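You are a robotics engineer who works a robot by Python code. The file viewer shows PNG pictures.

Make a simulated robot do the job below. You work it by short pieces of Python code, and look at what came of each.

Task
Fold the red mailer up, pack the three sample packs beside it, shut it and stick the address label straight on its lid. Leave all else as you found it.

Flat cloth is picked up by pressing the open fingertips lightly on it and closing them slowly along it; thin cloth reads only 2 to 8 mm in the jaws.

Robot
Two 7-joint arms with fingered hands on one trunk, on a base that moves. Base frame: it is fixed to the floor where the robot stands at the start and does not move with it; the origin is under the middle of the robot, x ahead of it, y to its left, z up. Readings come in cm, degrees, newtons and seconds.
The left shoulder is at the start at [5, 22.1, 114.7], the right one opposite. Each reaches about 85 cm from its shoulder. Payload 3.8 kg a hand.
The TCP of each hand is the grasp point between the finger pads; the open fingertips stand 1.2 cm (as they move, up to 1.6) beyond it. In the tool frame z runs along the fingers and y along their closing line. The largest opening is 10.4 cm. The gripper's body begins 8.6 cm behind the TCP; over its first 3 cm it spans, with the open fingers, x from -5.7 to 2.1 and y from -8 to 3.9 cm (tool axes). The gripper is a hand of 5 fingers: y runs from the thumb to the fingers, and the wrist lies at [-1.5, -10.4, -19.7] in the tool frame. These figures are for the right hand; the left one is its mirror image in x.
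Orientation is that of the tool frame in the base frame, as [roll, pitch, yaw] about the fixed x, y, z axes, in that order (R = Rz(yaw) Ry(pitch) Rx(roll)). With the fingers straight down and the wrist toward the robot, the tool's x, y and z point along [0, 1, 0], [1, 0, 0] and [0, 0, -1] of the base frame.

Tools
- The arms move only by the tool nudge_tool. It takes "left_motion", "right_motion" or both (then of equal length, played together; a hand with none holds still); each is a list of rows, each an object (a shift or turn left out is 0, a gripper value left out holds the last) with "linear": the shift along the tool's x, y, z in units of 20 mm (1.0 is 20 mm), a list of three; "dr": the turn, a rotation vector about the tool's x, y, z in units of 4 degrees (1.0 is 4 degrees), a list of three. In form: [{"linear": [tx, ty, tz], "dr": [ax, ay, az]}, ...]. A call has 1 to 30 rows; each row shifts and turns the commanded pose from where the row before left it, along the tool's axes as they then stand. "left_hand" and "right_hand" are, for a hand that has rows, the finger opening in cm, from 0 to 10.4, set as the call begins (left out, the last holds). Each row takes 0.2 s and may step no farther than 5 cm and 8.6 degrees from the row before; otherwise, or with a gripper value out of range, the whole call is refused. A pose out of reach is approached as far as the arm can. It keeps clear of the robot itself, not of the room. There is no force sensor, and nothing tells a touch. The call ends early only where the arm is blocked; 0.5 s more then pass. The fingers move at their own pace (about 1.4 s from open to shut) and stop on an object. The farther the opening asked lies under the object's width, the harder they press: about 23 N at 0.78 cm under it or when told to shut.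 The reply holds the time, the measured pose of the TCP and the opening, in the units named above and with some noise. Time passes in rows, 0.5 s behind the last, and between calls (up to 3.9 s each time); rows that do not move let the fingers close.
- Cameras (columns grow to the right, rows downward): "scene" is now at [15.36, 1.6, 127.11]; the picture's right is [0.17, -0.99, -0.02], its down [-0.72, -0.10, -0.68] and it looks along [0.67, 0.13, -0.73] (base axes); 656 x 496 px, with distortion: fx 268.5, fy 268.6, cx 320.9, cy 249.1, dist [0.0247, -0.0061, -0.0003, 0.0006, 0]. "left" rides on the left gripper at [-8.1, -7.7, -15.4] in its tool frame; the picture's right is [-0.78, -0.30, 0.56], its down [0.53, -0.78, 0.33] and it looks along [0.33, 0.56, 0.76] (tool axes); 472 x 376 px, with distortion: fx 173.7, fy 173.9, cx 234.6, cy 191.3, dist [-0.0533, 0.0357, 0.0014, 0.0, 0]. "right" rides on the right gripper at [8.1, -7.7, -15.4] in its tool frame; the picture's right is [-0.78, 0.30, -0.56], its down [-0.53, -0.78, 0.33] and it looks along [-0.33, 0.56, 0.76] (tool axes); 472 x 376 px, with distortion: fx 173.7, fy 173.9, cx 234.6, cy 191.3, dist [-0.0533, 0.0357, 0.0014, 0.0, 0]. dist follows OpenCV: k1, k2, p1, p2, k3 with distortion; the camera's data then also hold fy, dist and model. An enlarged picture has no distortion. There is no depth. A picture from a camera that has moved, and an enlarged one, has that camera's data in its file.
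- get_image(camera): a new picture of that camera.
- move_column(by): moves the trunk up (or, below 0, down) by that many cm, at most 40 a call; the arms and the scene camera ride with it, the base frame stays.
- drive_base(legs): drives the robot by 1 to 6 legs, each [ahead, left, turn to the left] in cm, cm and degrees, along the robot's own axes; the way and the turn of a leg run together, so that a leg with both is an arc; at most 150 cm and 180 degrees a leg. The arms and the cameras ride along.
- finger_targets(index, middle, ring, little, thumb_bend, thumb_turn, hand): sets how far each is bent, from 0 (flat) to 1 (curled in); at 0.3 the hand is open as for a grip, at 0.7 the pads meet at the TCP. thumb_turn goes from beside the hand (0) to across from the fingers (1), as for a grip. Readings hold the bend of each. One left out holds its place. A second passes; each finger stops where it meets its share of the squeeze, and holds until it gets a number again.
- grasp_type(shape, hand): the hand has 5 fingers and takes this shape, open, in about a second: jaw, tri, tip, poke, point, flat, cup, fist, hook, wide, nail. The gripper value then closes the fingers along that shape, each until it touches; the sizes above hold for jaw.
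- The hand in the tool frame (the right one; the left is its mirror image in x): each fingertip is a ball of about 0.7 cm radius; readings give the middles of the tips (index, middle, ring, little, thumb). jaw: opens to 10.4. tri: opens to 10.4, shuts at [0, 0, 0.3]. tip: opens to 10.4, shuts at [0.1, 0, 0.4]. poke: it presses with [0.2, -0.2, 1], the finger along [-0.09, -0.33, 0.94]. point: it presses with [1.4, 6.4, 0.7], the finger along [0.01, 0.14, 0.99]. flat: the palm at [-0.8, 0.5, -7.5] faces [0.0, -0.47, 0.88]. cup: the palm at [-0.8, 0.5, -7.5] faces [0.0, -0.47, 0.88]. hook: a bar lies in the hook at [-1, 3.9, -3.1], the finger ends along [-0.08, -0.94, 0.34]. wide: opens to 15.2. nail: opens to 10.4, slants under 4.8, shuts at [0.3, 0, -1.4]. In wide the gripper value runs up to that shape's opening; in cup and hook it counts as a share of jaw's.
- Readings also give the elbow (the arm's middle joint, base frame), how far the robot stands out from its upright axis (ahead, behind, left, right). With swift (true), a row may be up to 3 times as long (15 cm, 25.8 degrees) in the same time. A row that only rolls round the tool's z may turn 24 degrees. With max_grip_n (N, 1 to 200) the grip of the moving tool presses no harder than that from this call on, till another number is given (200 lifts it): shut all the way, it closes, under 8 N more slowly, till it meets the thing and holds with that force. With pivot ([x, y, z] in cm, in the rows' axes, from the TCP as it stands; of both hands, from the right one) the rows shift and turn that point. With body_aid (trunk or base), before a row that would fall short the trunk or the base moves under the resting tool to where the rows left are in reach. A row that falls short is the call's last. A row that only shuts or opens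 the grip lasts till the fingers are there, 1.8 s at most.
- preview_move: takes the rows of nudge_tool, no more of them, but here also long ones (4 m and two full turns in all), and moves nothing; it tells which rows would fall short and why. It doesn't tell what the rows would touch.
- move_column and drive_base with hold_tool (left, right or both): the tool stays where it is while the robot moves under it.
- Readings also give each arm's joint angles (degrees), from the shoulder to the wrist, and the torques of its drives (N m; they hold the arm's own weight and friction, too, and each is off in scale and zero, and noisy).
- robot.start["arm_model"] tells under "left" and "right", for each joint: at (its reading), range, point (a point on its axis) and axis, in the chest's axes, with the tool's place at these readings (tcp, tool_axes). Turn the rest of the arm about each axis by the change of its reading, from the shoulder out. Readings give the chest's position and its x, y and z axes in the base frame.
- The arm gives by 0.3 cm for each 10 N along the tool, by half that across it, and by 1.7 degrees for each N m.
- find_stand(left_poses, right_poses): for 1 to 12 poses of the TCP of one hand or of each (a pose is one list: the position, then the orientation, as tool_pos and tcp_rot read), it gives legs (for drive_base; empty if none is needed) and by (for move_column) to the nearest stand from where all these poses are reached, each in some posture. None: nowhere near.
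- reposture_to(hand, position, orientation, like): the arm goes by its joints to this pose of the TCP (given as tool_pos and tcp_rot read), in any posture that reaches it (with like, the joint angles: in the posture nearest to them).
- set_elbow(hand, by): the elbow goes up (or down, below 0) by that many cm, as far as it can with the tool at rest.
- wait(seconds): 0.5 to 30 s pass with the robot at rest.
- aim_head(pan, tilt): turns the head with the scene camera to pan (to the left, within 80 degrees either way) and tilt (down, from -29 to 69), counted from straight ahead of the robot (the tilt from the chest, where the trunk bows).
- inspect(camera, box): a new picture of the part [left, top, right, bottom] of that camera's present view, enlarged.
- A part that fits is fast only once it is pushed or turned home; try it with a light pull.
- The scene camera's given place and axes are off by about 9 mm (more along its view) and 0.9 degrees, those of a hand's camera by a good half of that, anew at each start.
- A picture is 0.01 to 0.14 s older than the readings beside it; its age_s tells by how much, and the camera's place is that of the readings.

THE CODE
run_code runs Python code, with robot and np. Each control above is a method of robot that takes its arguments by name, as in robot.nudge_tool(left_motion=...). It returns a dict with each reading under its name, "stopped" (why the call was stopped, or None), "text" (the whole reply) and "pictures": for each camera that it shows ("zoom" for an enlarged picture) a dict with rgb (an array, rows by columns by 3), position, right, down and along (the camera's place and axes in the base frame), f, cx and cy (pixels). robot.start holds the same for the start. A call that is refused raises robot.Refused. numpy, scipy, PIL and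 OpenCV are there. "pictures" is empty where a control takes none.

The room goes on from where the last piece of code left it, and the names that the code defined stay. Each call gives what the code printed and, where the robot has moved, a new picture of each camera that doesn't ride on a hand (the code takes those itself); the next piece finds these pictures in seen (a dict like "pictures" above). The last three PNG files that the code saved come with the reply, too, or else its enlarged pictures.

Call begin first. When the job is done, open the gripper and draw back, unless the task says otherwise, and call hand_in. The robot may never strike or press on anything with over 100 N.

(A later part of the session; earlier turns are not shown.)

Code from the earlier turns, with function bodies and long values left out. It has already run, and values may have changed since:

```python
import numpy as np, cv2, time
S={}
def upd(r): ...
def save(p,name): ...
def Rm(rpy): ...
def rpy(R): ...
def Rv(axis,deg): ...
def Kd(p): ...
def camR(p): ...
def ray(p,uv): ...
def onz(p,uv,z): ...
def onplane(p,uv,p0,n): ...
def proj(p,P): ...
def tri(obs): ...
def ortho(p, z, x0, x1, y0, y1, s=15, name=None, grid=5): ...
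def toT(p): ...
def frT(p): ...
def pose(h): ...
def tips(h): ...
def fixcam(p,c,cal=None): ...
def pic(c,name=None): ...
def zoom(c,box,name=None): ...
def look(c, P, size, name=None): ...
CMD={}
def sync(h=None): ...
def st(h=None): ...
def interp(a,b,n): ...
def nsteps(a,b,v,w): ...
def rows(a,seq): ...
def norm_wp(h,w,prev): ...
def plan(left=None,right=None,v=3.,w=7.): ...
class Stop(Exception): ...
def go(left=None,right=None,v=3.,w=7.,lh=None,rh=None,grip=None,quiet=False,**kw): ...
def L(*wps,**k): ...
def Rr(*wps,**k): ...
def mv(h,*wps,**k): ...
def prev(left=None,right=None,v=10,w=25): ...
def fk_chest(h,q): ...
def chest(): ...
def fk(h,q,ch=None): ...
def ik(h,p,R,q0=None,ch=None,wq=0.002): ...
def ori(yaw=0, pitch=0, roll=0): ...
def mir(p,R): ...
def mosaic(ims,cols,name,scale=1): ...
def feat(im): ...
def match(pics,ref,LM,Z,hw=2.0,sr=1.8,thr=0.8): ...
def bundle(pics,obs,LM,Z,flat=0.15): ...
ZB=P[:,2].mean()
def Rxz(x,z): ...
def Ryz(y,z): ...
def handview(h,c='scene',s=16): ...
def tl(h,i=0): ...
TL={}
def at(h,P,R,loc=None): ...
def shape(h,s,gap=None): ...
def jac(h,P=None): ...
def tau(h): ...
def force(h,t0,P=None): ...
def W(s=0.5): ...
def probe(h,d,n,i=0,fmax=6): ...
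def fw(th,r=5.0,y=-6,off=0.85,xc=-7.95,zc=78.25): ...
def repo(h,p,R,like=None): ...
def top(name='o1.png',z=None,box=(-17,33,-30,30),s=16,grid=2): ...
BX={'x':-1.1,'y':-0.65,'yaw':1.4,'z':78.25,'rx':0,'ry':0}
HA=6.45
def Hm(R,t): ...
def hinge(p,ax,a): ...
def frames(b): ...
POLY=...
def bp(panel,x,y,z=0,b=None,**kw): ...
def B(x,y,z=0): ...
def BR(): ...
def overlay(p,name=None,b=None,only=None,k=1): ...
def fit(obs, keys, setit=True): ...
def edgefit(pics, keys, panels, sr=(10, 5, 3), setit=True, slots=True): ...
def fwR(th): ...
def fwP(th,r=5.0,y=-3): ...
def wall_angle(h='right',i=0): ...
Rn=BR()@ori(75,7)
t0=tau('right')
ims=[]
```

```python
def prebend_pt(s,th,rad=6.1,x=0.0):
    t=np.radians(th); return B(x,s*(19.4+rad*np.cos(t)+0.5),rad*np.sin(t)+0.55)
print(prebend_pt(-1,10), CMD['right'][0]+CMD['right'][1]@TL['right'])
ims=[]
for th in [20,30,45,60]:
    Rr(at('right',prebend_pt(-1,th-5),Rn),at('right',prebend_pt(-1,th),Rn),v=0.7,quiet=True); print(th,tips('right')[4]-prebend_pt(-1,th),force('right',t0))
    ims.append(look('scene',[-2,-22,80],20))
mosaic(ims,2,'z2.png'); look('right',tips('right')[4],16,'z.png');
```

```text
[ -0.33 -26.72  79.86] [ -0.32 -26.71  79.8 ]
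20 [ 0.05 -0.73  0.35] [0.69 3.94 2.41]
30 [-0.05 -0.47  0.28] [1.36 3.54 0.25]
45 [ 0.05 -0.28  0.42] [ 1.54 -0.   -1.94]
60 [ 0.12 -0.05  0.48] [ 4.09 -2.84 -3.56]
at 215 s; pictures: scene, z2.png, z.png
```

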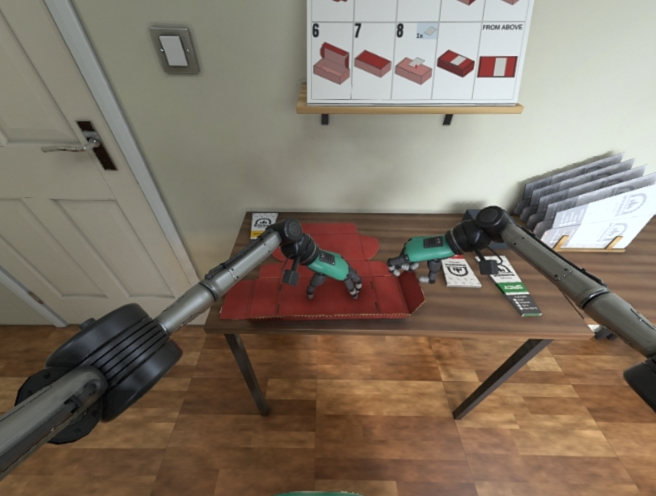

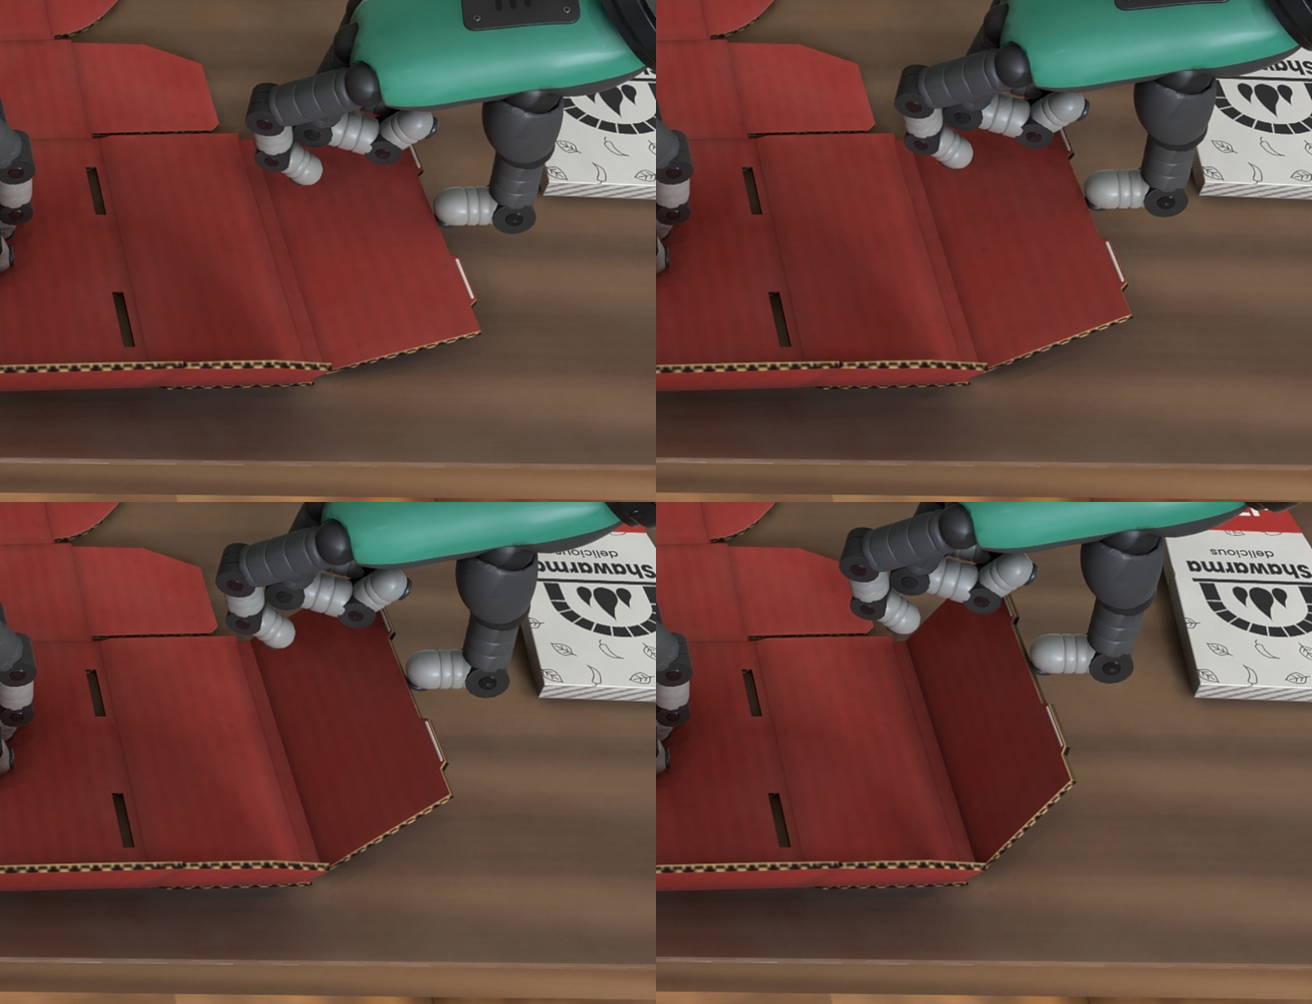

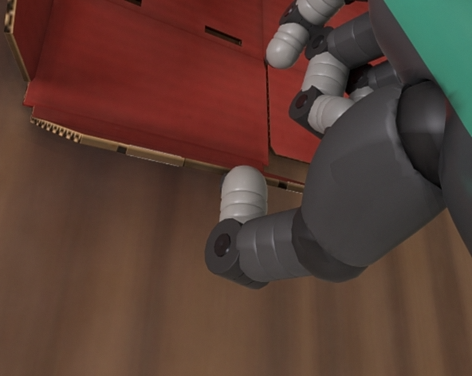

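```python
Rr(at('right',prebend_pt(-1,48,6.3),Rn),at('right',prebend_pt(-1,38,6.5),Rn),at('right',prebend_pt(-1,32,7.0),Rn),at('right',prebend_pt(-1,32,8.5),Rn),v=0.5)
Rr(CMD['right'][0]+[-3,-3,8],v=2)
p=top(None); BX['innerR']=30
edgefit([p],['x','y','yaw','innerR'],list(POLY)); overlay(p,'z.png');
```

```text
right pos [  0.71 -24.77  82.24] rpy [172.9   0.1 166.5] err [ 0.12 -0.03 -0.07] [ 0.1 -0.1 -0. ] gap 4.83 q [ 53.  38. -45.  52. 100. -73. -83.]
right pos [ -2.32 -27.89  90.46] rpy [172.9   0.2 166.5] err [ 0.09 -0.15  0.15] [ 0.1 -0.2 -0. ] gap 4.83 q [ 52.  51. -42.  70. 104. -77. -74.]
{'x': -1.0, 'y': -0.92, 'yaw': 1.69, 'innerR': 44.58} n 176 med px 0.52
at 223 s; pictures: scene, z.png
```

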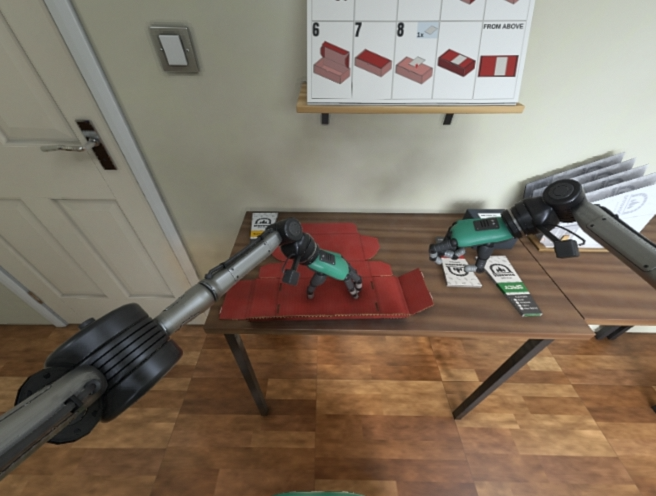

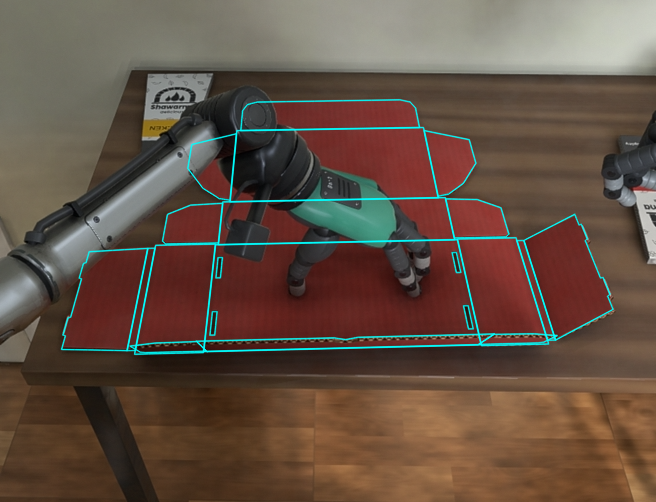

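```python
print(S['stands out'],S['robot x, y, heading'],S['trunk travel left (down, up)'])
Rr(([-8,-30,92],ori(85,-5)))
a=pic('right'); b=pic('left'); mosaic([a,b],2,'m.png')
```

```text
[61.2, 36.6, 34.6, 50.3] [-3.86, 4.41, 21.5] [-28.5, 17.1]
right pos [ -8.16 -30.19  92.19] rpy [-174.7    0.3  175. ] err [-0.16 -0.19  0.19] [-0.3 -0.3 -0. ] gap 4.83 q [ 51.  60. -44.  85.  99. -83. -70.]
at 228 s; pictures: scene, m.png
```

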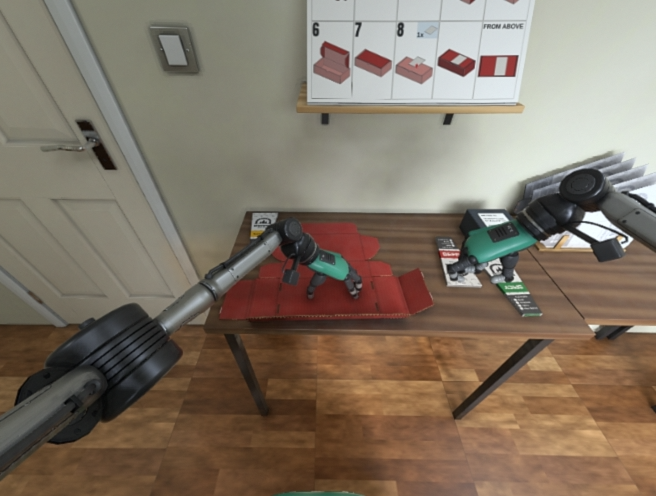

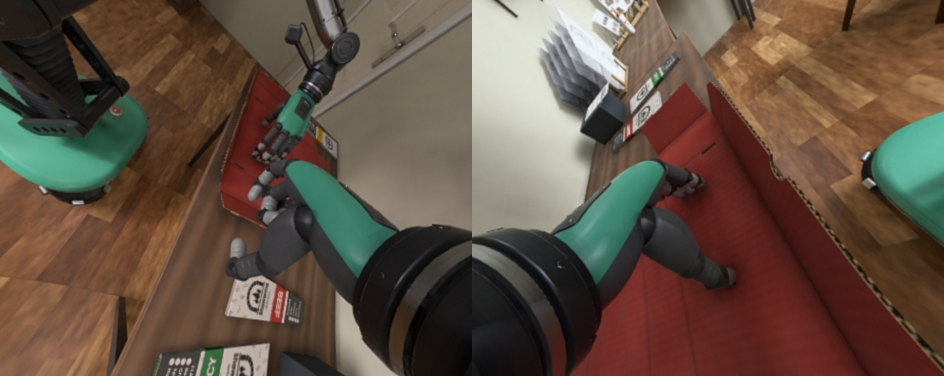

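```python
p=pic('scene')
print('robot',toT([*S['robot x, y, heading'][:2],0]))
print('legs',onz(p,(265,414),0),onz(p,(457,415),0))
for z in (15,22,30): print(z,'base front',onz(p,(312,491),z),onz(a,(147,118),z),onz(a,(105,180),z),onz(a,(70,190),z))
print(onz(a,(80,130),35),onz(a,(80,130),50),onz(a,(92,55),78),onz(a,(60,20),78))
```

```text
robot [-56.26   1.23   0.  ]
legs [-5.35 24.9   0.  ] [ -5.46 -59.28   0.  ]
15 base front [-31.71   3.37  15.  ] [-38.62  28.79  15.  ] [-37.04 -12.92  15.  ] [-44.91 -22.61  15.  ]
22 base front [-32.38   3.22  22.  ] [-37.04  23.92  22.  ] [-35.57 -14.68  22.  ] [-42.85 -23.64  22.  ]
30 base front [-33.14   3.05  30.  ] [-35.22  18.35  30.  ] [-33.89 -16.68  30.  ] [-40.5  -24.82  30.  ]
[-48.3  -5.1  35. ] [-42.01 -11.47  50.  ] [-36.14 -10.04  78.  ] [-41.13  -8.03  78.  ]
at 230 s; pictures: none, as the robot has not moved
```

```python
L(CMD['left'][0]+[0,0,3],v=1); L((B(0,2,5),BR()@ori(-70,0)))
repo('right',[5,-22,95],ori(20,0),like=[30,25,-20,80,20,-70,0])
r=upd(robot.drive_base(legs=[[18,0,0]],hold_tool='both')); print(r['stopped'])
r=upd(robot.move_column(by=-3,hold_tool='both')); print(r['stopped']); st(); sync(); print(chest())
upd(robot.aim_head(pan=0,tilt=48))
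TL['right']=tl('right',0); Rt=BR()@ori(0,-7)
prev(right=[at('right',B(32,-7,8),Rt),at('right',B(32,-7,0.5),Rt)])
print(ik('right',*at('right',B(32,-7,0.5),Rt)))
```

```text
left pos [-1.32 -2.22 80.84] rpy [180.   -0.1   1.5] err [-0.05  0.04 -0.21] [ 0.  -0.1 -0. ] gap 9.61 q [ 56.   6. -51.  51.  73. -69. -63.]
left pos [-1.21  0.89 83.16] rpy [-179.9    0.1   21.8] err [-0.15 -0.19 -0.09] [0.1 0.1 0.1] gap 9.61 q [ 50.  16. -49.  72.  62. -64. -35.]
right pos [  5.06 -22.03  94.92] rpy [-179.9   -0.1  109.8] err [ 0.06 -0.03 -0.08] [ 0.1  0.1 -0.2] gap 4.83 q [ 41.  16.  -6.  87.  28. -85. -13.]
None
None
left pos [-0.86  0.91 83.31] rpy [-179.9   -0.1   21.5] err [ 0.2  -0.16  0.06] [ 0.1 -0.1 -0.2] gap 9.61 q [ 33.  35. -51. 120.  49. -69.  -8.]
right pos [  5.34 -22.06  95.01] rpy [179.9   0.1 109.8] err [ 0.34 -0.06  0.01] [-0.1 -0.1 -0.2] gap 4.83 q [  14.   20.    6.  133.   34. -103.   -4.]
(array([-37.63,   1.24, 118.46]), array([[ 0.99,  0.  ,  0.11],
       [-0.  ,  1.  , -0.  ],
       [-0.11,  0.  ,  0.99]]))
every row is in reach
right fingertips at the last pose, as now bent (base frame): [[80.6, 28.5, 78.7], [78.2, 26.4, 82.4], [78.7, 24.9, 83.2], [79.1, 23.8, 83.8], [75.0, 26.1, 79.4]]
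(array([ 49.72,  -4.48, -17.35,  51.31,   0.76, -65.39,  16.08]), np.float64(0.0028760295076137353))
at 245 s; pictures: scene
```

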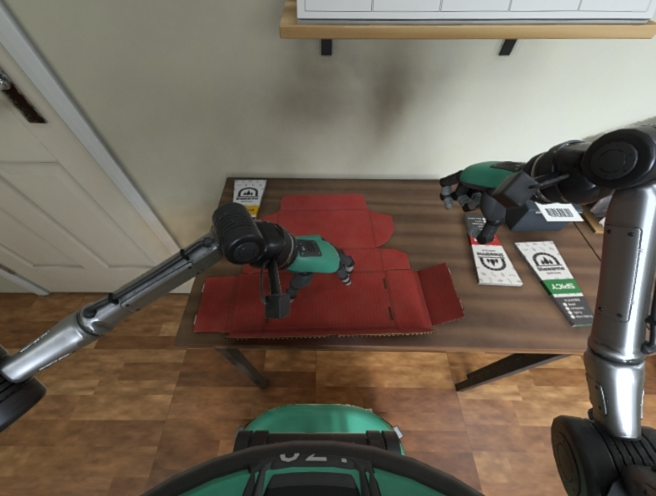

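```python
p2=pic('scene')
print('back edge',onz(p2,(330,179),78),'shelf',tri([(p,(297,113)),(p2,(280,37))]))
print('bracket',onplane(p2,(326,55),[38,0,0],[1,0,0]),onplane(p2,(504,55),[38,0,0],[1,0,0]))
p=top(None); edgefit([p],['x','y','yaw'],list(POLY))
def press(h,dz=1.05,z0=None):
    # jaw hand, fingers down: go until the lowest tip is dz under the blank's top
    low=(CMD[h][0]+np.array(S[h+'_fingertips'])@CMD[h][1].T)[:,2].min()-0.7
    mv(h,CMD[h][0]+[0,0,ZB+0.4-low],v=1.5,quiet=True); t0=tau(h)
    mv(h,CMD[h][0]+[0,0,-0.4-dz],v=0.4,quiet=True); print('press',force(h,t0),tips(h)[[0,1,4]].ravel())
press('left')
```

```text
back edge [36.53 -2.15 78.  ] shelf (array([ 15.18,   5.55, 117.31]), [0.09, 0.09])
bracket [ 38.    -0.43 107.65] [ 38.   -35.59 107.5 ]
{'x': -0.97, 'y': -0.92, 'yaw': 1.62} n 155 med px 0.46
press [  1.04  -0.2  -18.  ] [ 0.76 -4.65 78.98  2.2  -4.04 78.94 -2.92  6.48 78.89]
at 253 s; pictures: scene, 308_zoom.png
```

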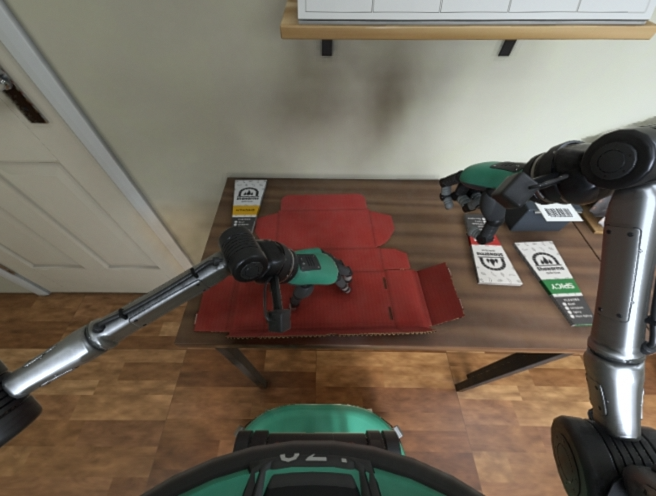

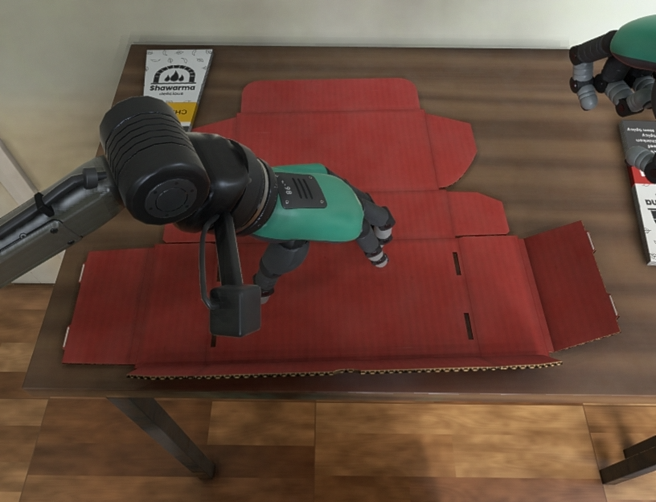

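```python
TL['right']=tl('right',0); Rt=BR()@ori(0,-7)
Rr(at('right',B(22,-14,8),Rt),at('right',B(32,-6,4),Rt),at('right',B(32,-6,1.0),Rt),v=2)
probe('right',[0,0,-0.17],8,i=0,fmax=2.0)
look('right',tips('right')[0],14,'z.png');
```

```text
right pos [27.97 -6.29 77.96] rpy [-173.1   -0.2   91.7] err [-0.12 -0.07 -0.26] [ 0.2 -0.1  0.1] gap 4.83 q [ 54.   3. -36.  52.  15. -65.  26.]
cmd [28.08 -6.22 78.05] err [-0.03 -0.01 -0.2 ] tip [31.15 -6.03 78.88] loc [ 0.12  2.96 -1.4 ] F [0. 0. 0.]
cmd [28.08 -6.22 77.88] err [-0.04 -0.09 -0.2 ] tip [31.14 -6.11 78.71] loc [ 0.12  2.96 -1.4 ] F [ 0.2 -0.2 -0.5]
cmd [28.08 -6.22 77.71] err [-0.23 -0.11  0.01] tip [30.95 -6.12 78.76] loc [ 0.12  2.96 -1.4 ] F [-1.  -0.1 -1.4]
cmd [28.08 -6.22 77.54] err [-0.18 -0.11  0.13] tip [31.   -6.12 78.73] loc [ 0.12  2.96 -1.4 ] F [ 0.3  0.4 -4.4]
at 265 s; pictures: scene, z.png
```

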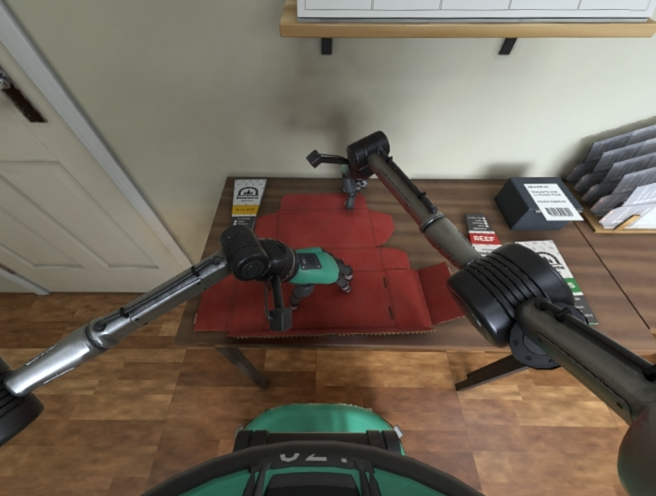

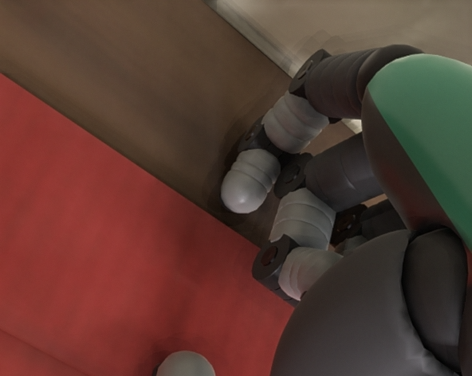

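```python
Rr(CMD['right'][0]+[0,0,0.1],quiet=True)
probe('right',BR()@[-0.22,0,0],9,i=0,fmax=6.5)
t0=tau('right')
for k in range(4):
    Rr(CMD['right'][0]+[-0.03,0,0.3],quiet=True); print(tips('right')[[0,4]].ravel(),force('right',t0))
look('right',tips('right')[0],22,'z.png'); look('scene',B(20,0,2),40,'z2.png');
```

```text
cmd [27.86 -6.23 77.64] err [0.14 0.06 0.14] tip [31.31 -6.01 78.75] loc [ 0.06  3.18 -1.34] F [0. 0. 0.]
cmd [27.64 -6.23 77.64] err [-0.04 -0.17  0.08] tip [30.89 -6.15 78.76] loc [ 0.15  3.15 -1.42] F [-0.8  0.7  0.2]
cmd [27.42 -6.24 77.64] err [-0.06 -0.1   0.06] tip [30.59 -6.14 78.78] loc [ 0.11  3.08 -1.45] F [-0.9  0.9  0.8]
cmd [27.2  -6.25 77.64] err [ 0.11 -0.02  0.09] tip [30.54 -6.12 78.76] loc [ 0.05  3.09 -1.4 ] F [-0.6  1.4  0.8]
cmd [26.98 -6.25 77.64] err [ 0.2  -0.15  0.05] tip [30.48 -6.21 78.58] loc [ 0.1   3.18 -1.27] F [-1.3  1.5 -0.2]
cmd [26.76 -6.26 77.64] err [ 0.21 -0.01  0.15] tip [30.38 -6.15 78.75] loc [ 0.02  3.27 -1.34] F [-5.1  1.4 -0.9]
cmd [26.54 -6.27 77.64] err [ 0.29 -0.09  0.1 ] tip [30.27 -6.13 78.8 ] loc [ 0.13  3.3  -1.44] F [-8.7  1.1  0.4]
[30.21 -6.49 78.88 23.94 -6.51 79.7 ] [-2.64  0.94  2.75]
[30.13 -6.37 79.44 23.93 -6.56 80.1 ] [-3.59  2.45  2.55]
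[30.15 -6.23 79.61 23.95 -6.43 80.27] [-4.87  2.26  2.94]
[30.08 -6.21 79.96 23.88 -6.4  80.62] [-5.04  2.46  2.4 ]
at 281 s; pictures: scene, z.png, z2.png
```

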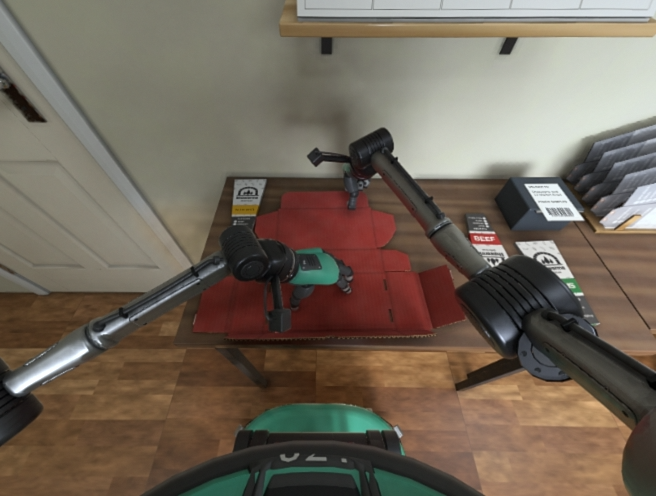

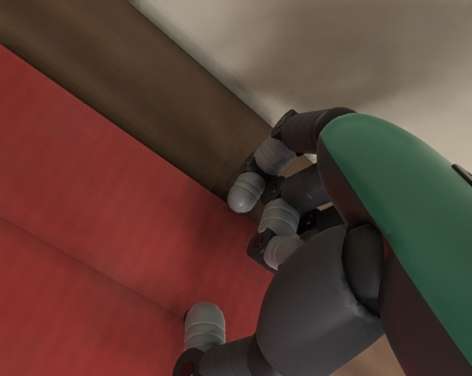

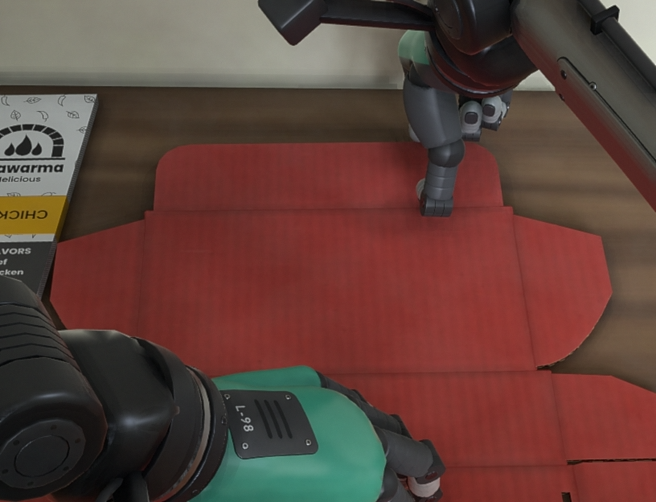

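```python
def toB(P): return BR().T@(np.array(P)-B(0,0,0))
c=toB(CMD['right'][0]+CMD['right'][1]@TL['right']); print(c, toB(tips('right')[0]))
rad=np.hypot(c[0]-0.5-25.2,c[2]-0.55); print(rad,np.degrees(np.arctan2(c[2]-0.55,c[0]-25.7)))
def tk(th,rad,y=c[1]):
    t=np.radians(th); return B(25.2+0.5+rad*np.cos(t),y,0.55+rad*np.sin(t))
ims=[]
for th in [22,35,50]:
    Rr(at('right',tk(th-6,rad),Rt),at('right',tk(th,rad),Rt),v=0.5,quiet=True); print(th,tips('right')[0]-tk(th,rad),force('right',t0))
    ims.append(look('scene',B(20,0,2),40))
ims.append(pic('right'))
mosaic(ims,2,'z2.png')
```

```text
[30.34 -6.    1.62] [30.89 -6.16  1.71]
4.761821460875367 12.985468837217654
22 [ 0.52 -0.34 -0.01] [-6.88  3.24  1.92]
35 [-0.04 -0.1   0.05] [9.22 0.23 3.49]
50 [ 0.13 -0.1  -0.08] [9.47 0.4  3.34]
at 291 s; pictures: scene, z2.png
```

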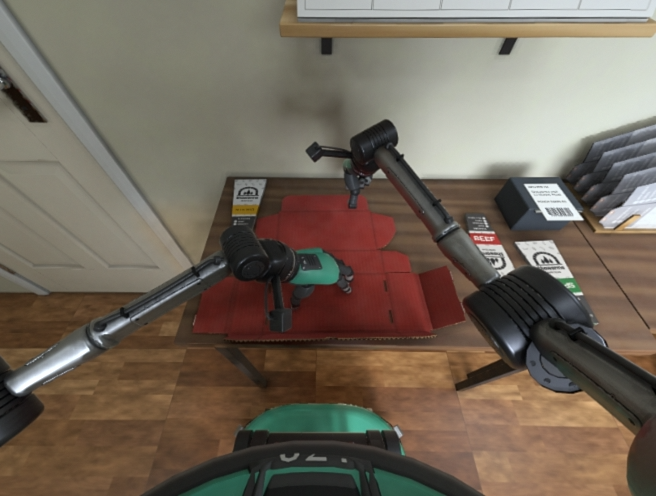

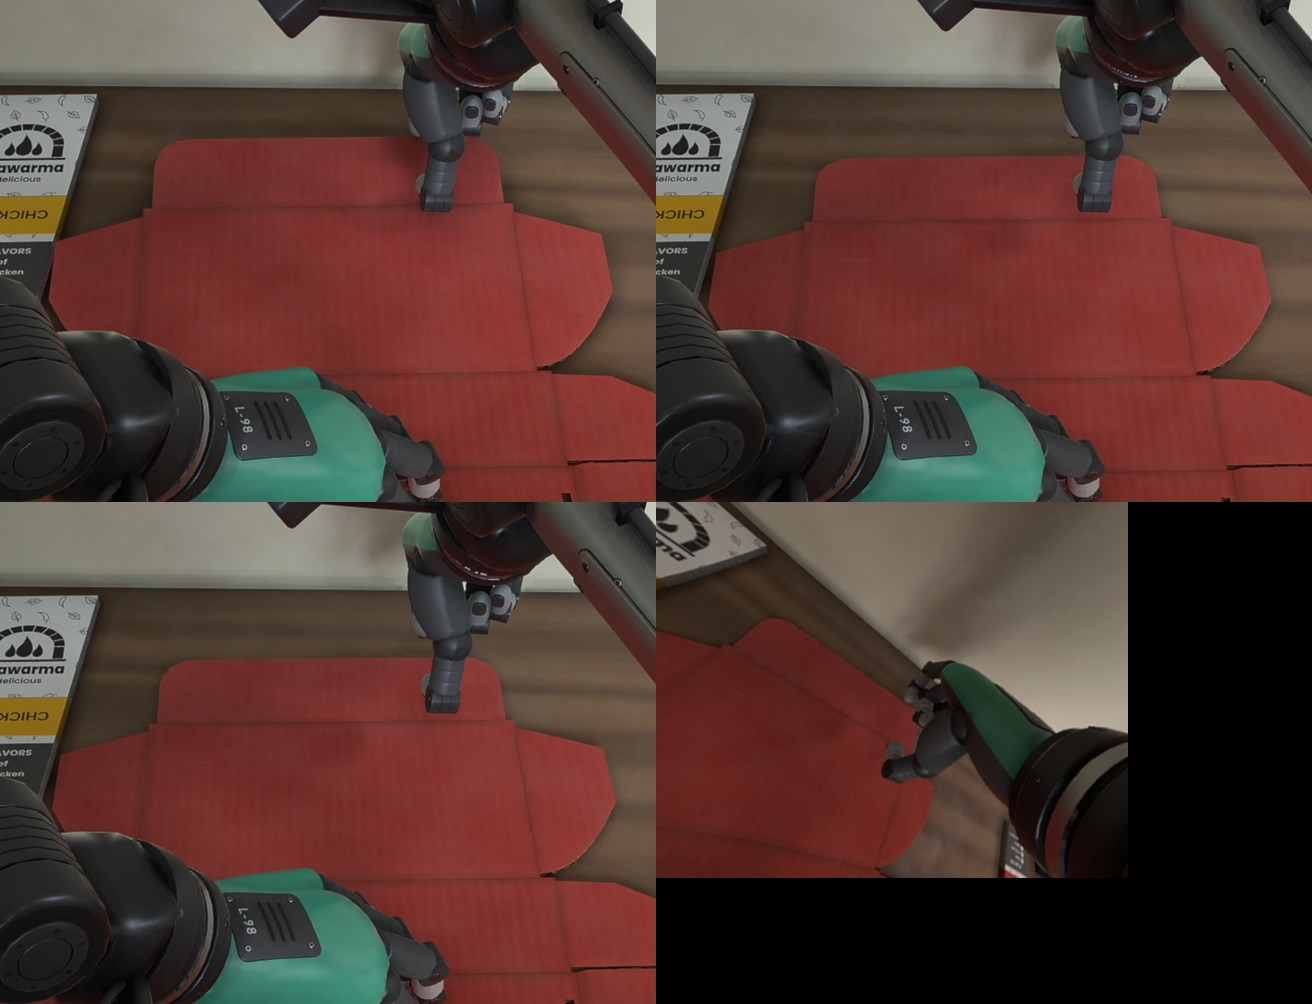

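```python
Rr(at('right',B(30,-6,10),Rt),v=2)
L(CMD['left'][0]+[0,0,3],v=1); L((B(-2,8,12),BR()@ori(-70,0)))
r=upd(robot.drive_base(legs=[[-4,0,0]],hold_tool='both')); print(r['stopped']); st(); sync()
shape('left','nail',0.6)
p=top(None); edgefit([p],['x','y','yaw'],list(POLY)); overlay(p,'z.png')
Rp=BR()@ori(-55,0)
w=at('left',bp('front',-12.75,7),Rp,[0,0,-0.7]); print(ik('left',*w)); prev(left=[(w[0]+[0,0,4],Rp),w,(w[0]+[-1.5,0,-1],Rp)])
```

```text
right pos [26.   -6.43 87.08] rpy [-173.1   -0.2   91.8] err [-0.08 -0.15 -0.14] [ 0.2 -0.1  0.2] gap 4.83 q [ 55.   8. -34.  70.  18. -81.  28.]
left pos [-0.79  0.97 81.14] rpy [-179.9    0.    21.6] err [ 0.07  0.06 -0.25] [-0.   0.1  0.1] gap 10.06 q [ 31.  35. -52. 119.  48. -66.  -9.]
left pos [-2.97  7.1  90.34] rpy [180.   -0.1  21.6] err [0.22 0.08 0.09] [ 0.  -0.1 -0. ] gap 10.04 q [ 33.  48. -40. 134.  62. -74.  -6.]
None
left pos [-3.24  7.08 90.28] rpy [-179.9    0.    21.6] err [-0.04  0.06  0.03] [ 0.1  0.  -0. ] gap 10.04 q [ 37.  44. -41. 126.  64. -75. -10.]
right pos [26.12 -6.33 87.1 ] rpy [-173.    -0.2   91.8] err [ 0.03 -0.05 -0.12] [0.2 0.  0.2] gap 4.83 q [ 62.   3. -34.  53.  18. -74.  24.]
left nail [[-0.39, 1.05, -1.39], [0.94, -0.37, -4.67], [2.42, -0.71, -5.52], [3.59, -0.87, -6.18], [-0.15, -1.09, -1.41]] 0.62
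{'x': -1.89, 'y': -0.94, 'yaw': 1.23} n 194 med px 1.4
(array([ 15.81,  47.2 , -45.56, 139.06,  33.46, -67.72,  10.84]), np.float64(0.0008872684908840847))
every row is in reach
left fingertips at the last pose, as now bent (base frame): [[35.8, 23.7, 83.7], [35.3, 25.6, 87.0], [35.9, 27.1, 87.8], [36.4, 28.1, 88.5], [34.2, 25.0, 83.8]]
at 303 s; pictures: scene, z.png
```

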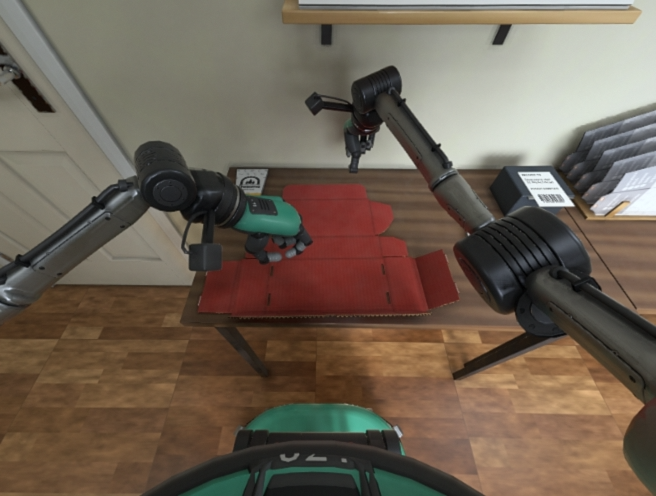

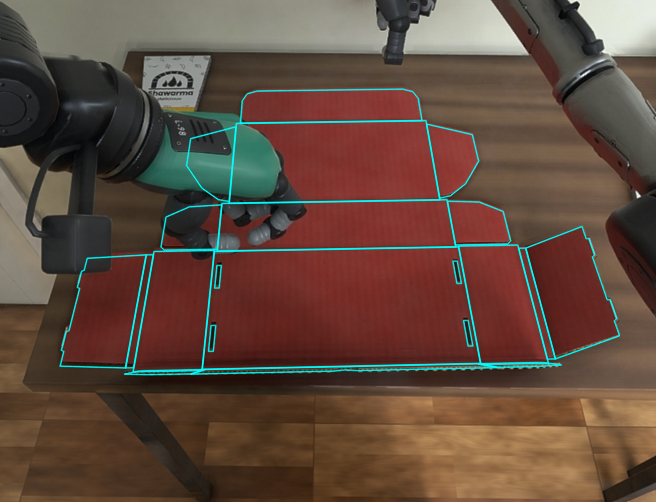

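```python
a=pic('right'); b=pic('left')
edgefit([p,a,b],['x','y','yaw','tuck','lid','front','innerR'],list(POLY)); mosaic([overlay(p),overlay(a,k=1.33),overlay(b,k=1.33),p],2,'z.png')
```

```text
{'x': -1.93, 'y': -0.86, 'yaw': 0.96, 'tuck': -1.42, 'lid': 1.6, 'front': 68.06, 'innerR': 46.92} n 420 med px 0.72
at 303 s; pictures: z.png
```

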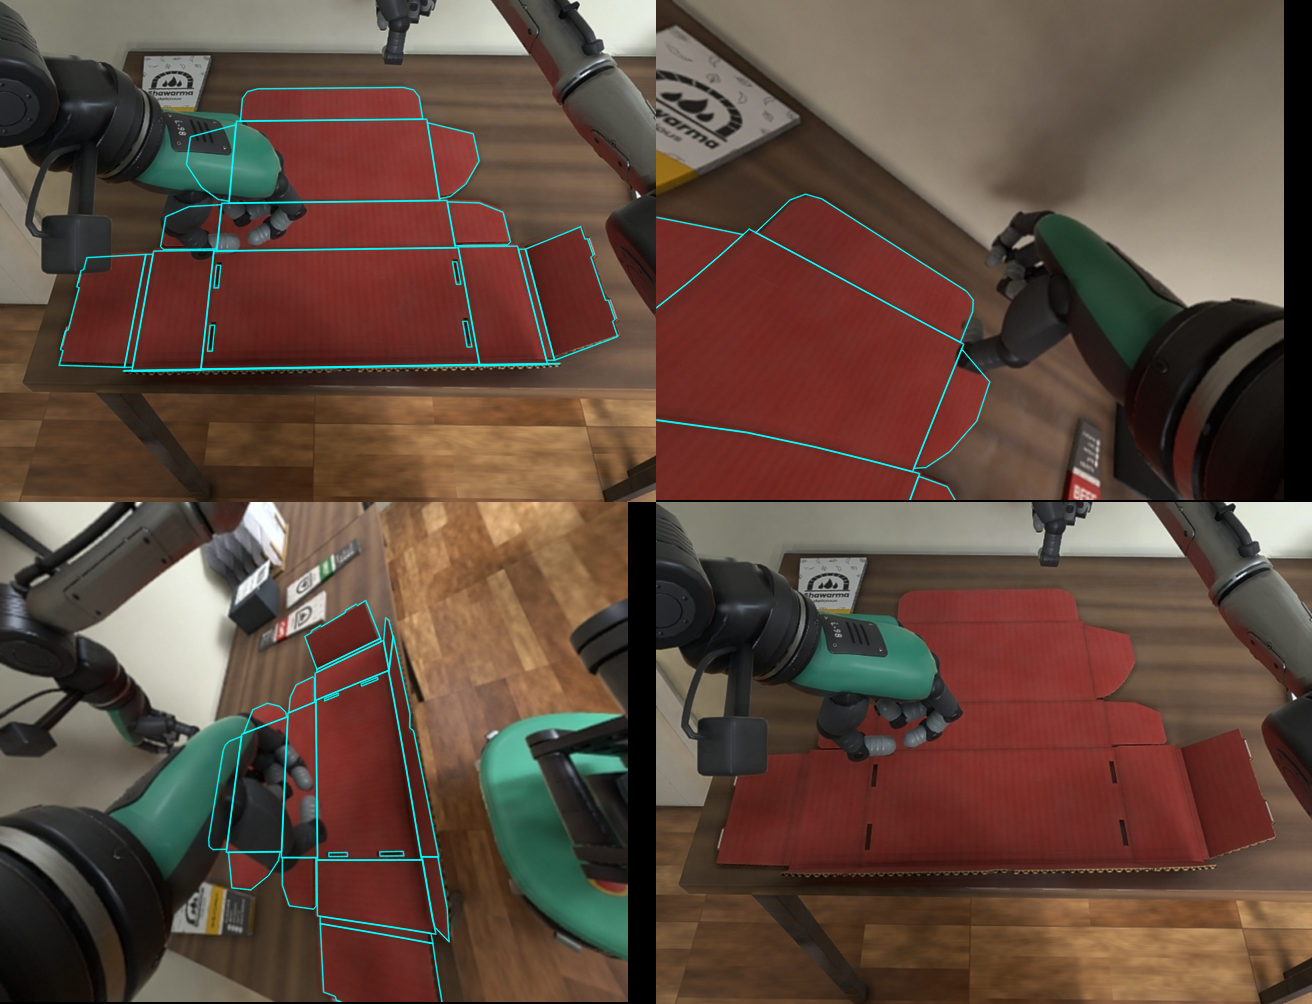

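```python
L(None,lh=0,grip=4,quiet=True); W(0.7); print(S['left_fingertips'])
BX['lid']=0; BX['tuck']=0; BX['front']=66
def rock(th,r=6.3,y=7): return at('left',bp('front',-HA-r,y,front=th),Rp,[-0.2,-0.3,-0.72])
w=rock(66); L((w[0]+[0,0,4],Rp),(w[0]+[0,0,0.6],Rp),v=2)
probe('left',[0,0,-0.2],6,fmax=2)
look('left',bp('front',-12.75,7),14,'z.png'); look('scene',B(10,0,0),60,'z2.png');
```

```text
[[-0.42, 0.49, -1.43], [0.85, -0.29, -5.47], [2.5, -0.58, -6.19], [3.68, -0.57, -6.61], [-0.17, -0.57, -1.51]]
left pos [-10.77   5.82  83.9 ] rpy [180.    0.1  36.3] err [-0.05 -0.05  0.01] [-0.1  0.1  0.1] gap 0.01 q [ 20.  49. -48. 139.  36. -68.  13.]
cmd [-10.72   5.87  83.69] err [ 0.09  0.05 -0.14] tip [-10.68   5.27  84.98] loc [-0.42  0.49 -1.43] F [0. 0. 0.]
cmd [-10.72   5.87  83.49] err [-0.01 -0.11 -0.13] tip [-10.78   5.12  84.79] loc [-0.42  0.49 -1.43] F [-0.1  0.6  0.3]
cmd [-10.72   5.87  83.29] err [ 0.1  -0.09 -0.02] tip [-10.67   5.14  84.7 ] loc [-0.42  0.49 -1.43] F [-0.2  0.4  0.4]
cmd [-10.72   5.87  83.09] err [ 0.03  0.09 -0.02] tip [-10.73   5.32  84.5 ] loc [-0.42  0.49 -1.43] F [-0.9  1.7  1.1]
cmd [-10.72   5.87  82.89] err [ 0.13 -0.02  0.08] tip [-10.64   5.2   84.4 ] loc [-0.42  0.49 -1.43] F [ 0.6 -0.2 -2.1]
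at 309 s; pictures: scene, z.png, z2.png
```

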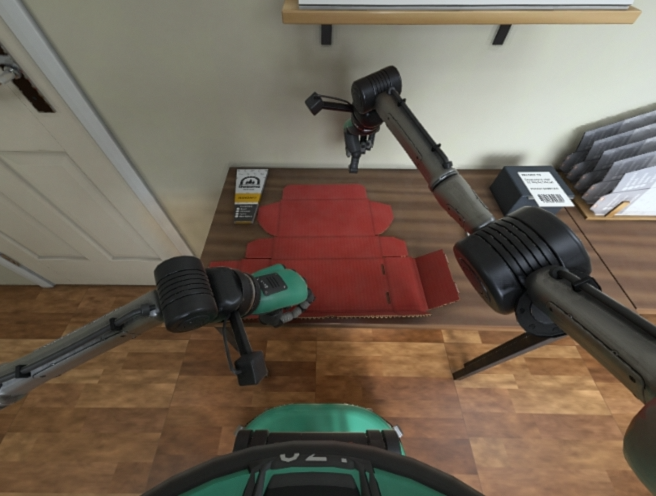

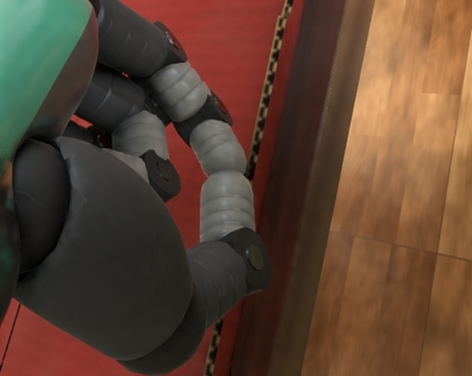

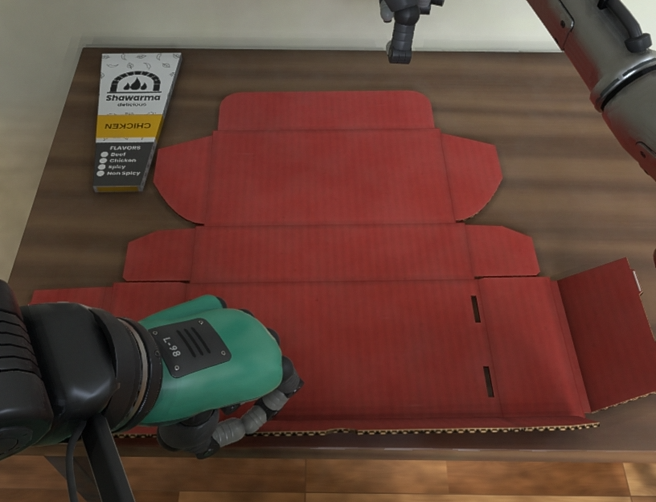

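```python
c0=CMD['left'][0].copy(); t0=tau('left')
def arc(th,pre=0.15): return c0+BR()@[-6.3*(np.cos(np.radians(th))-np.cos(np.radians(66))),0,6.3*(np.sin(np.radians(th))-np.sin(np.radians(66)))-pre]
L(arc(66),arc(62),arc(57),arc(52),v=0.4); print(force('left',t0))
p=top(None); a=pic('right'); b=pic('left'); BX['ry']=-5
edgefit([p,a,b],['ry','lid','back'],['lid','tuck','wingL','wingR','earBR','innerR'],sr=(20,10,5,3)); mosaic([overlay(p),overlay(a,k=1.33),overlay(b,k=1.33),p],2,'z.png')
```

```text
left pos [-11.89   5.9   81.97] rpy [180.    0.1  36.3] err [0.15 0.05 0.03] [-0.1  0.1  0.1] gap 0.01 q [ 16.  50. -49. 139.  32. -64.  13.]
[-3.74  2.82  2.87]
{'ry': 1.58, 'lid': -3.78, 'back': 5.44} n 193 med px 0.66
at 311 s; pictures: scene, z.png
```

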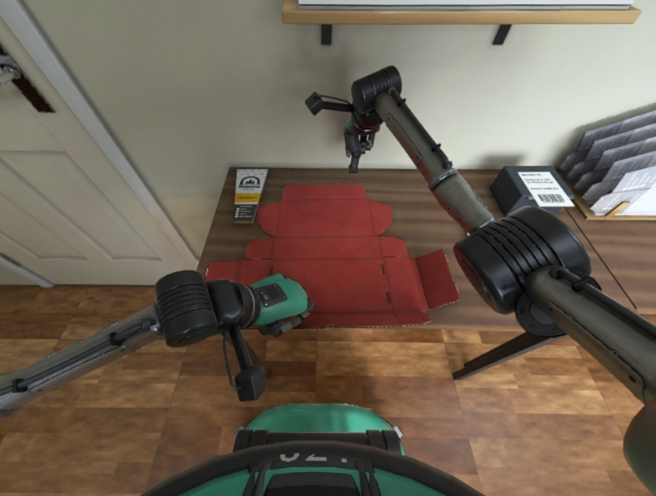

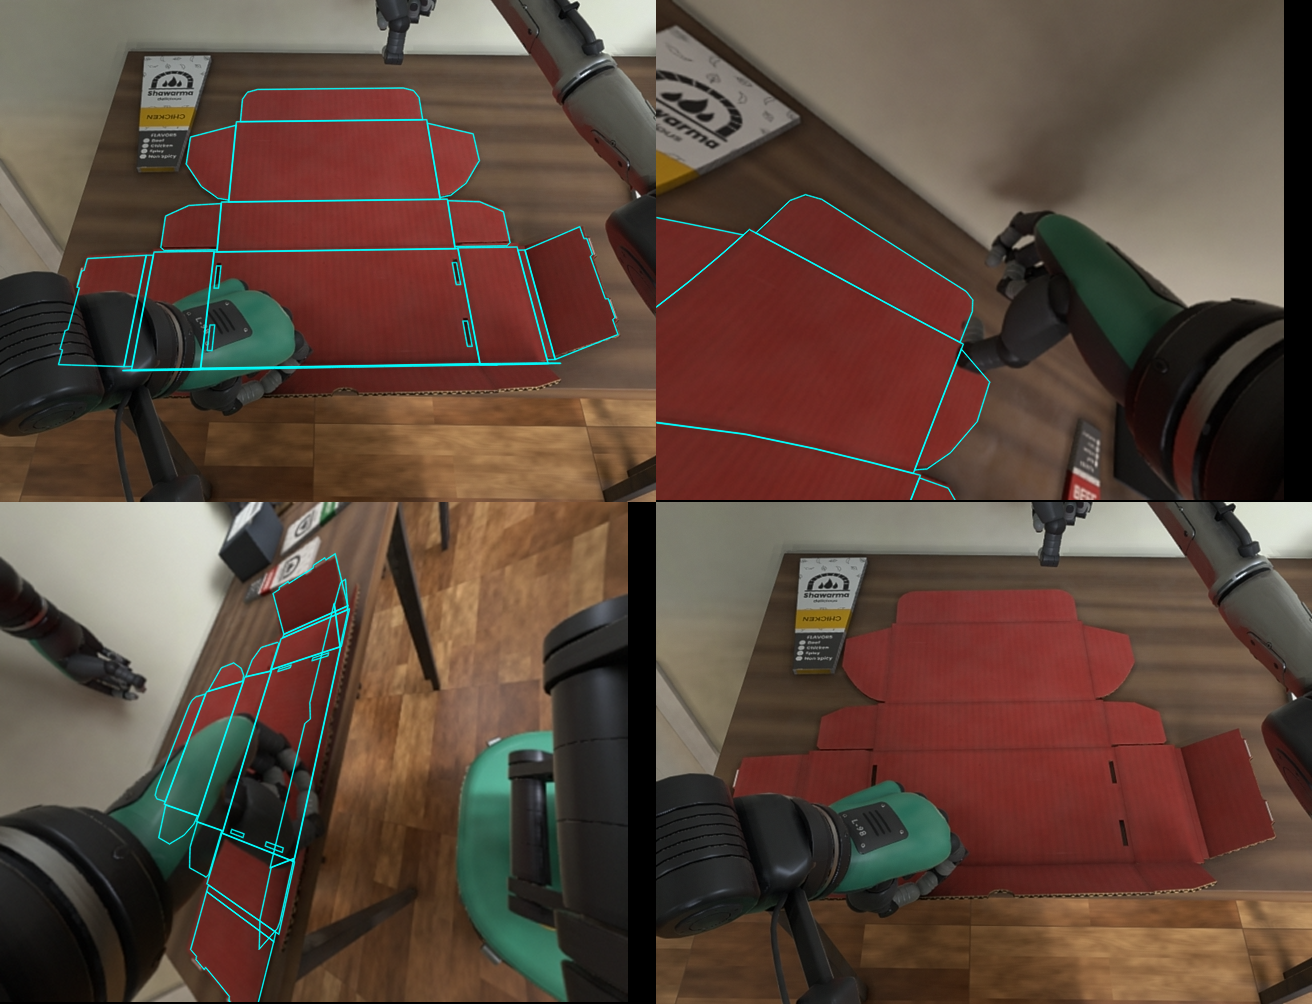

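```python
BX.update(ry=0,lid=0,back=0)
for th in (47,42):
    L(arc(th,0.25),v=0.4,quiet=True); print(force('left',t0))
p=top(None); a=pic('right'); BX['front']=42
mosaic([overlay(p),overlay(a,k=1.33)],2,'z.png')
```

```text
[-2.74  2.7   2.72]
[-3.56  2.29  2.46]
at 313 s; pictures: scene, z.png
```

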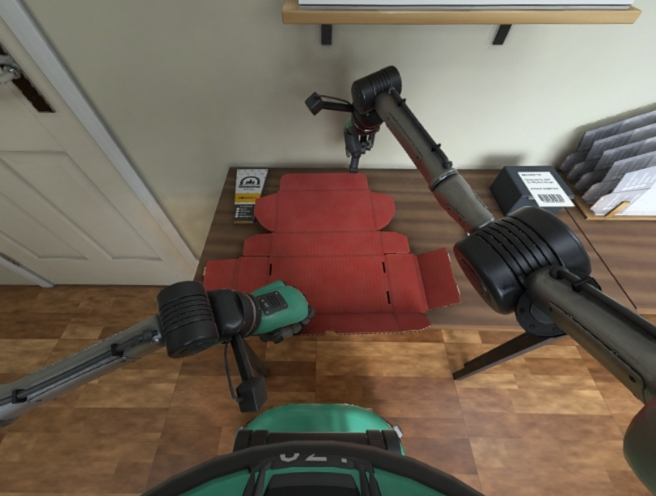

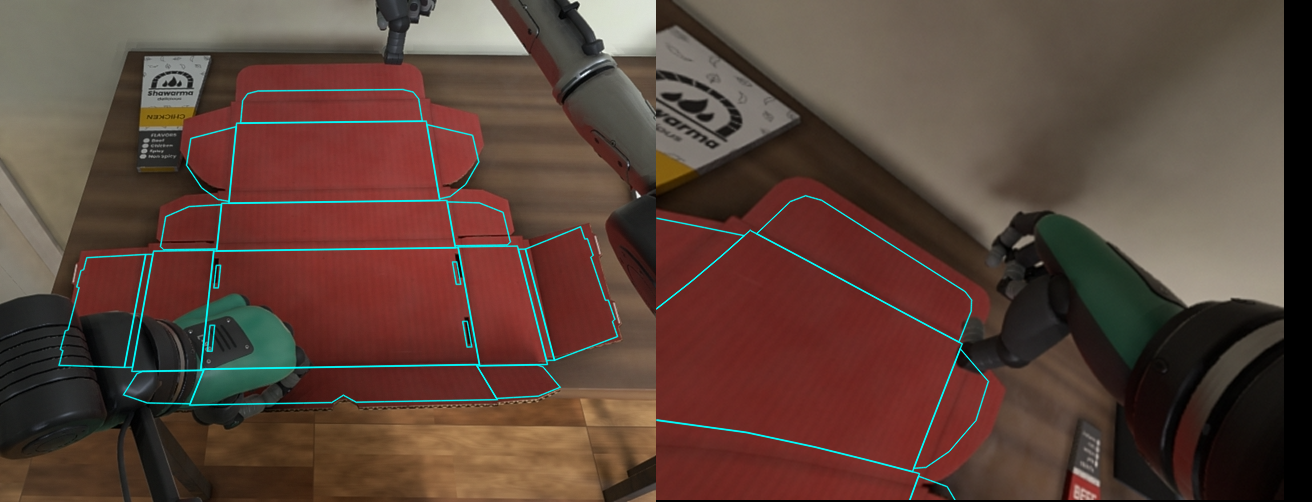

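```python
BX0=dict(BX); BX.update(ry=-6,z=78.9,back=-2,lid=-1,front=47)
edgefit([p,a],['x','y','yaw','z','ry','lid','back','front'],list(POLY),sr=(14,10,5,3)); mosaic([overlay(p),overlay(a,k=1.33)],2,'z.png')
print(bp('tuck',31,-6), tips('right')[[0,4]])
```

```text
{'x': -1.91, 'y': -0.87, 'yaw': 1.33, 'z': 79.09, 'ry': -6.86, 'lid': -1.78, 'back': 0.81, 'front': 44.39} n 165 med px 0.33
[29.02 -6.16 82.57] [[29.44 -6.11 88.12]
 [23.24 -6.32 88.8 ]]
at 313 s; pictures: z.png
```

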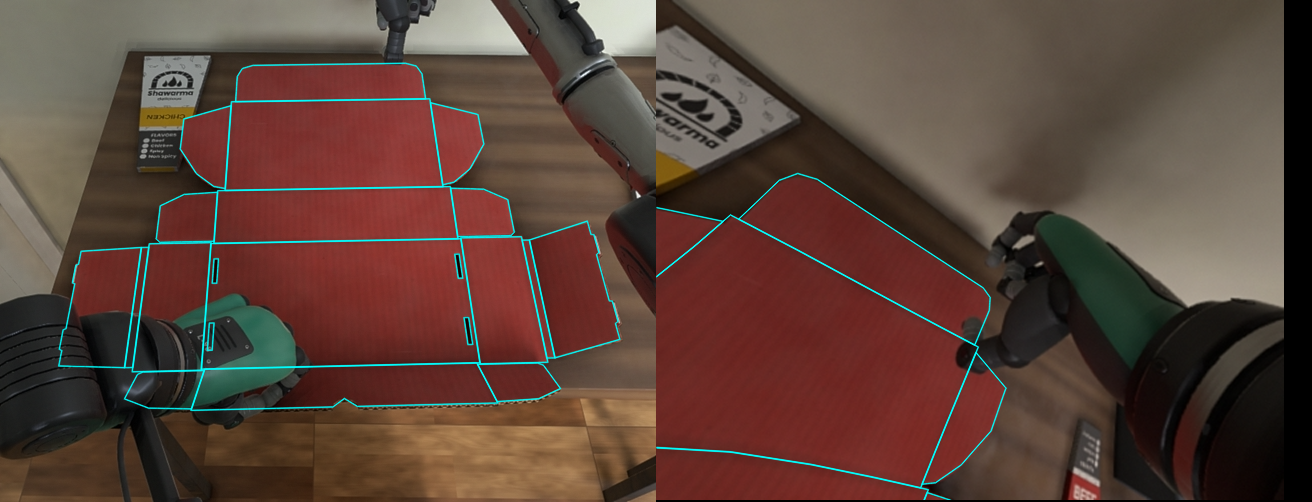

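```python
Rr((CMD['right'][0]+[-4,0,2],BR()@ori(0,0)),v=2,grip=200)
shape('right','hook'); print(S['right_bend'])
ims=[look('left',pose('right')[0]+[0,0,4],22),look('right',pose('right')[0]+[2,0,2],18)]
Rr(None,rh=6,quiet=True); W(0.7); print(S['right_fingertips'],S['right_bend'])
ims+=[look('left',pose('right')[0]+[0,0,4],22),look('right',pose('right')[0]+[2,0,2],18)]
mosaic(ims,2,'z.png')
```

```text
right pos [22.16 -6.44 89.31] rpy [-179.9   -0.1   91.2] err [ 0.05 -0.11  0.21] [ 0.1  0.1 -0.1] gap 4.83 q [ 53.  12. -38.  78.  16. -79.  33.]
right hook [[0.78, 3.33, -1.61], [-0.99, 3.67, -0.97], [-2.8, 3.12, -1.66], [-4.67, 2.11, -3.11], [5.06, 4.94, -4.08]] 3.97
[0.59, 0.52, 0.58, 0.68, 0.33, 0.14]
[[0.71, 1.4, -3.05], [-1.02, 1.46, -2.55], [-2.67, 1.09, -3.05], [-4.58, 0.59, -4.26], [4.88, 4.66, -4.18]] [0.78, 0.76, 0.77, 0.8, 0.78, 0.14]
at 319 s; pictures: scene, z.png
```

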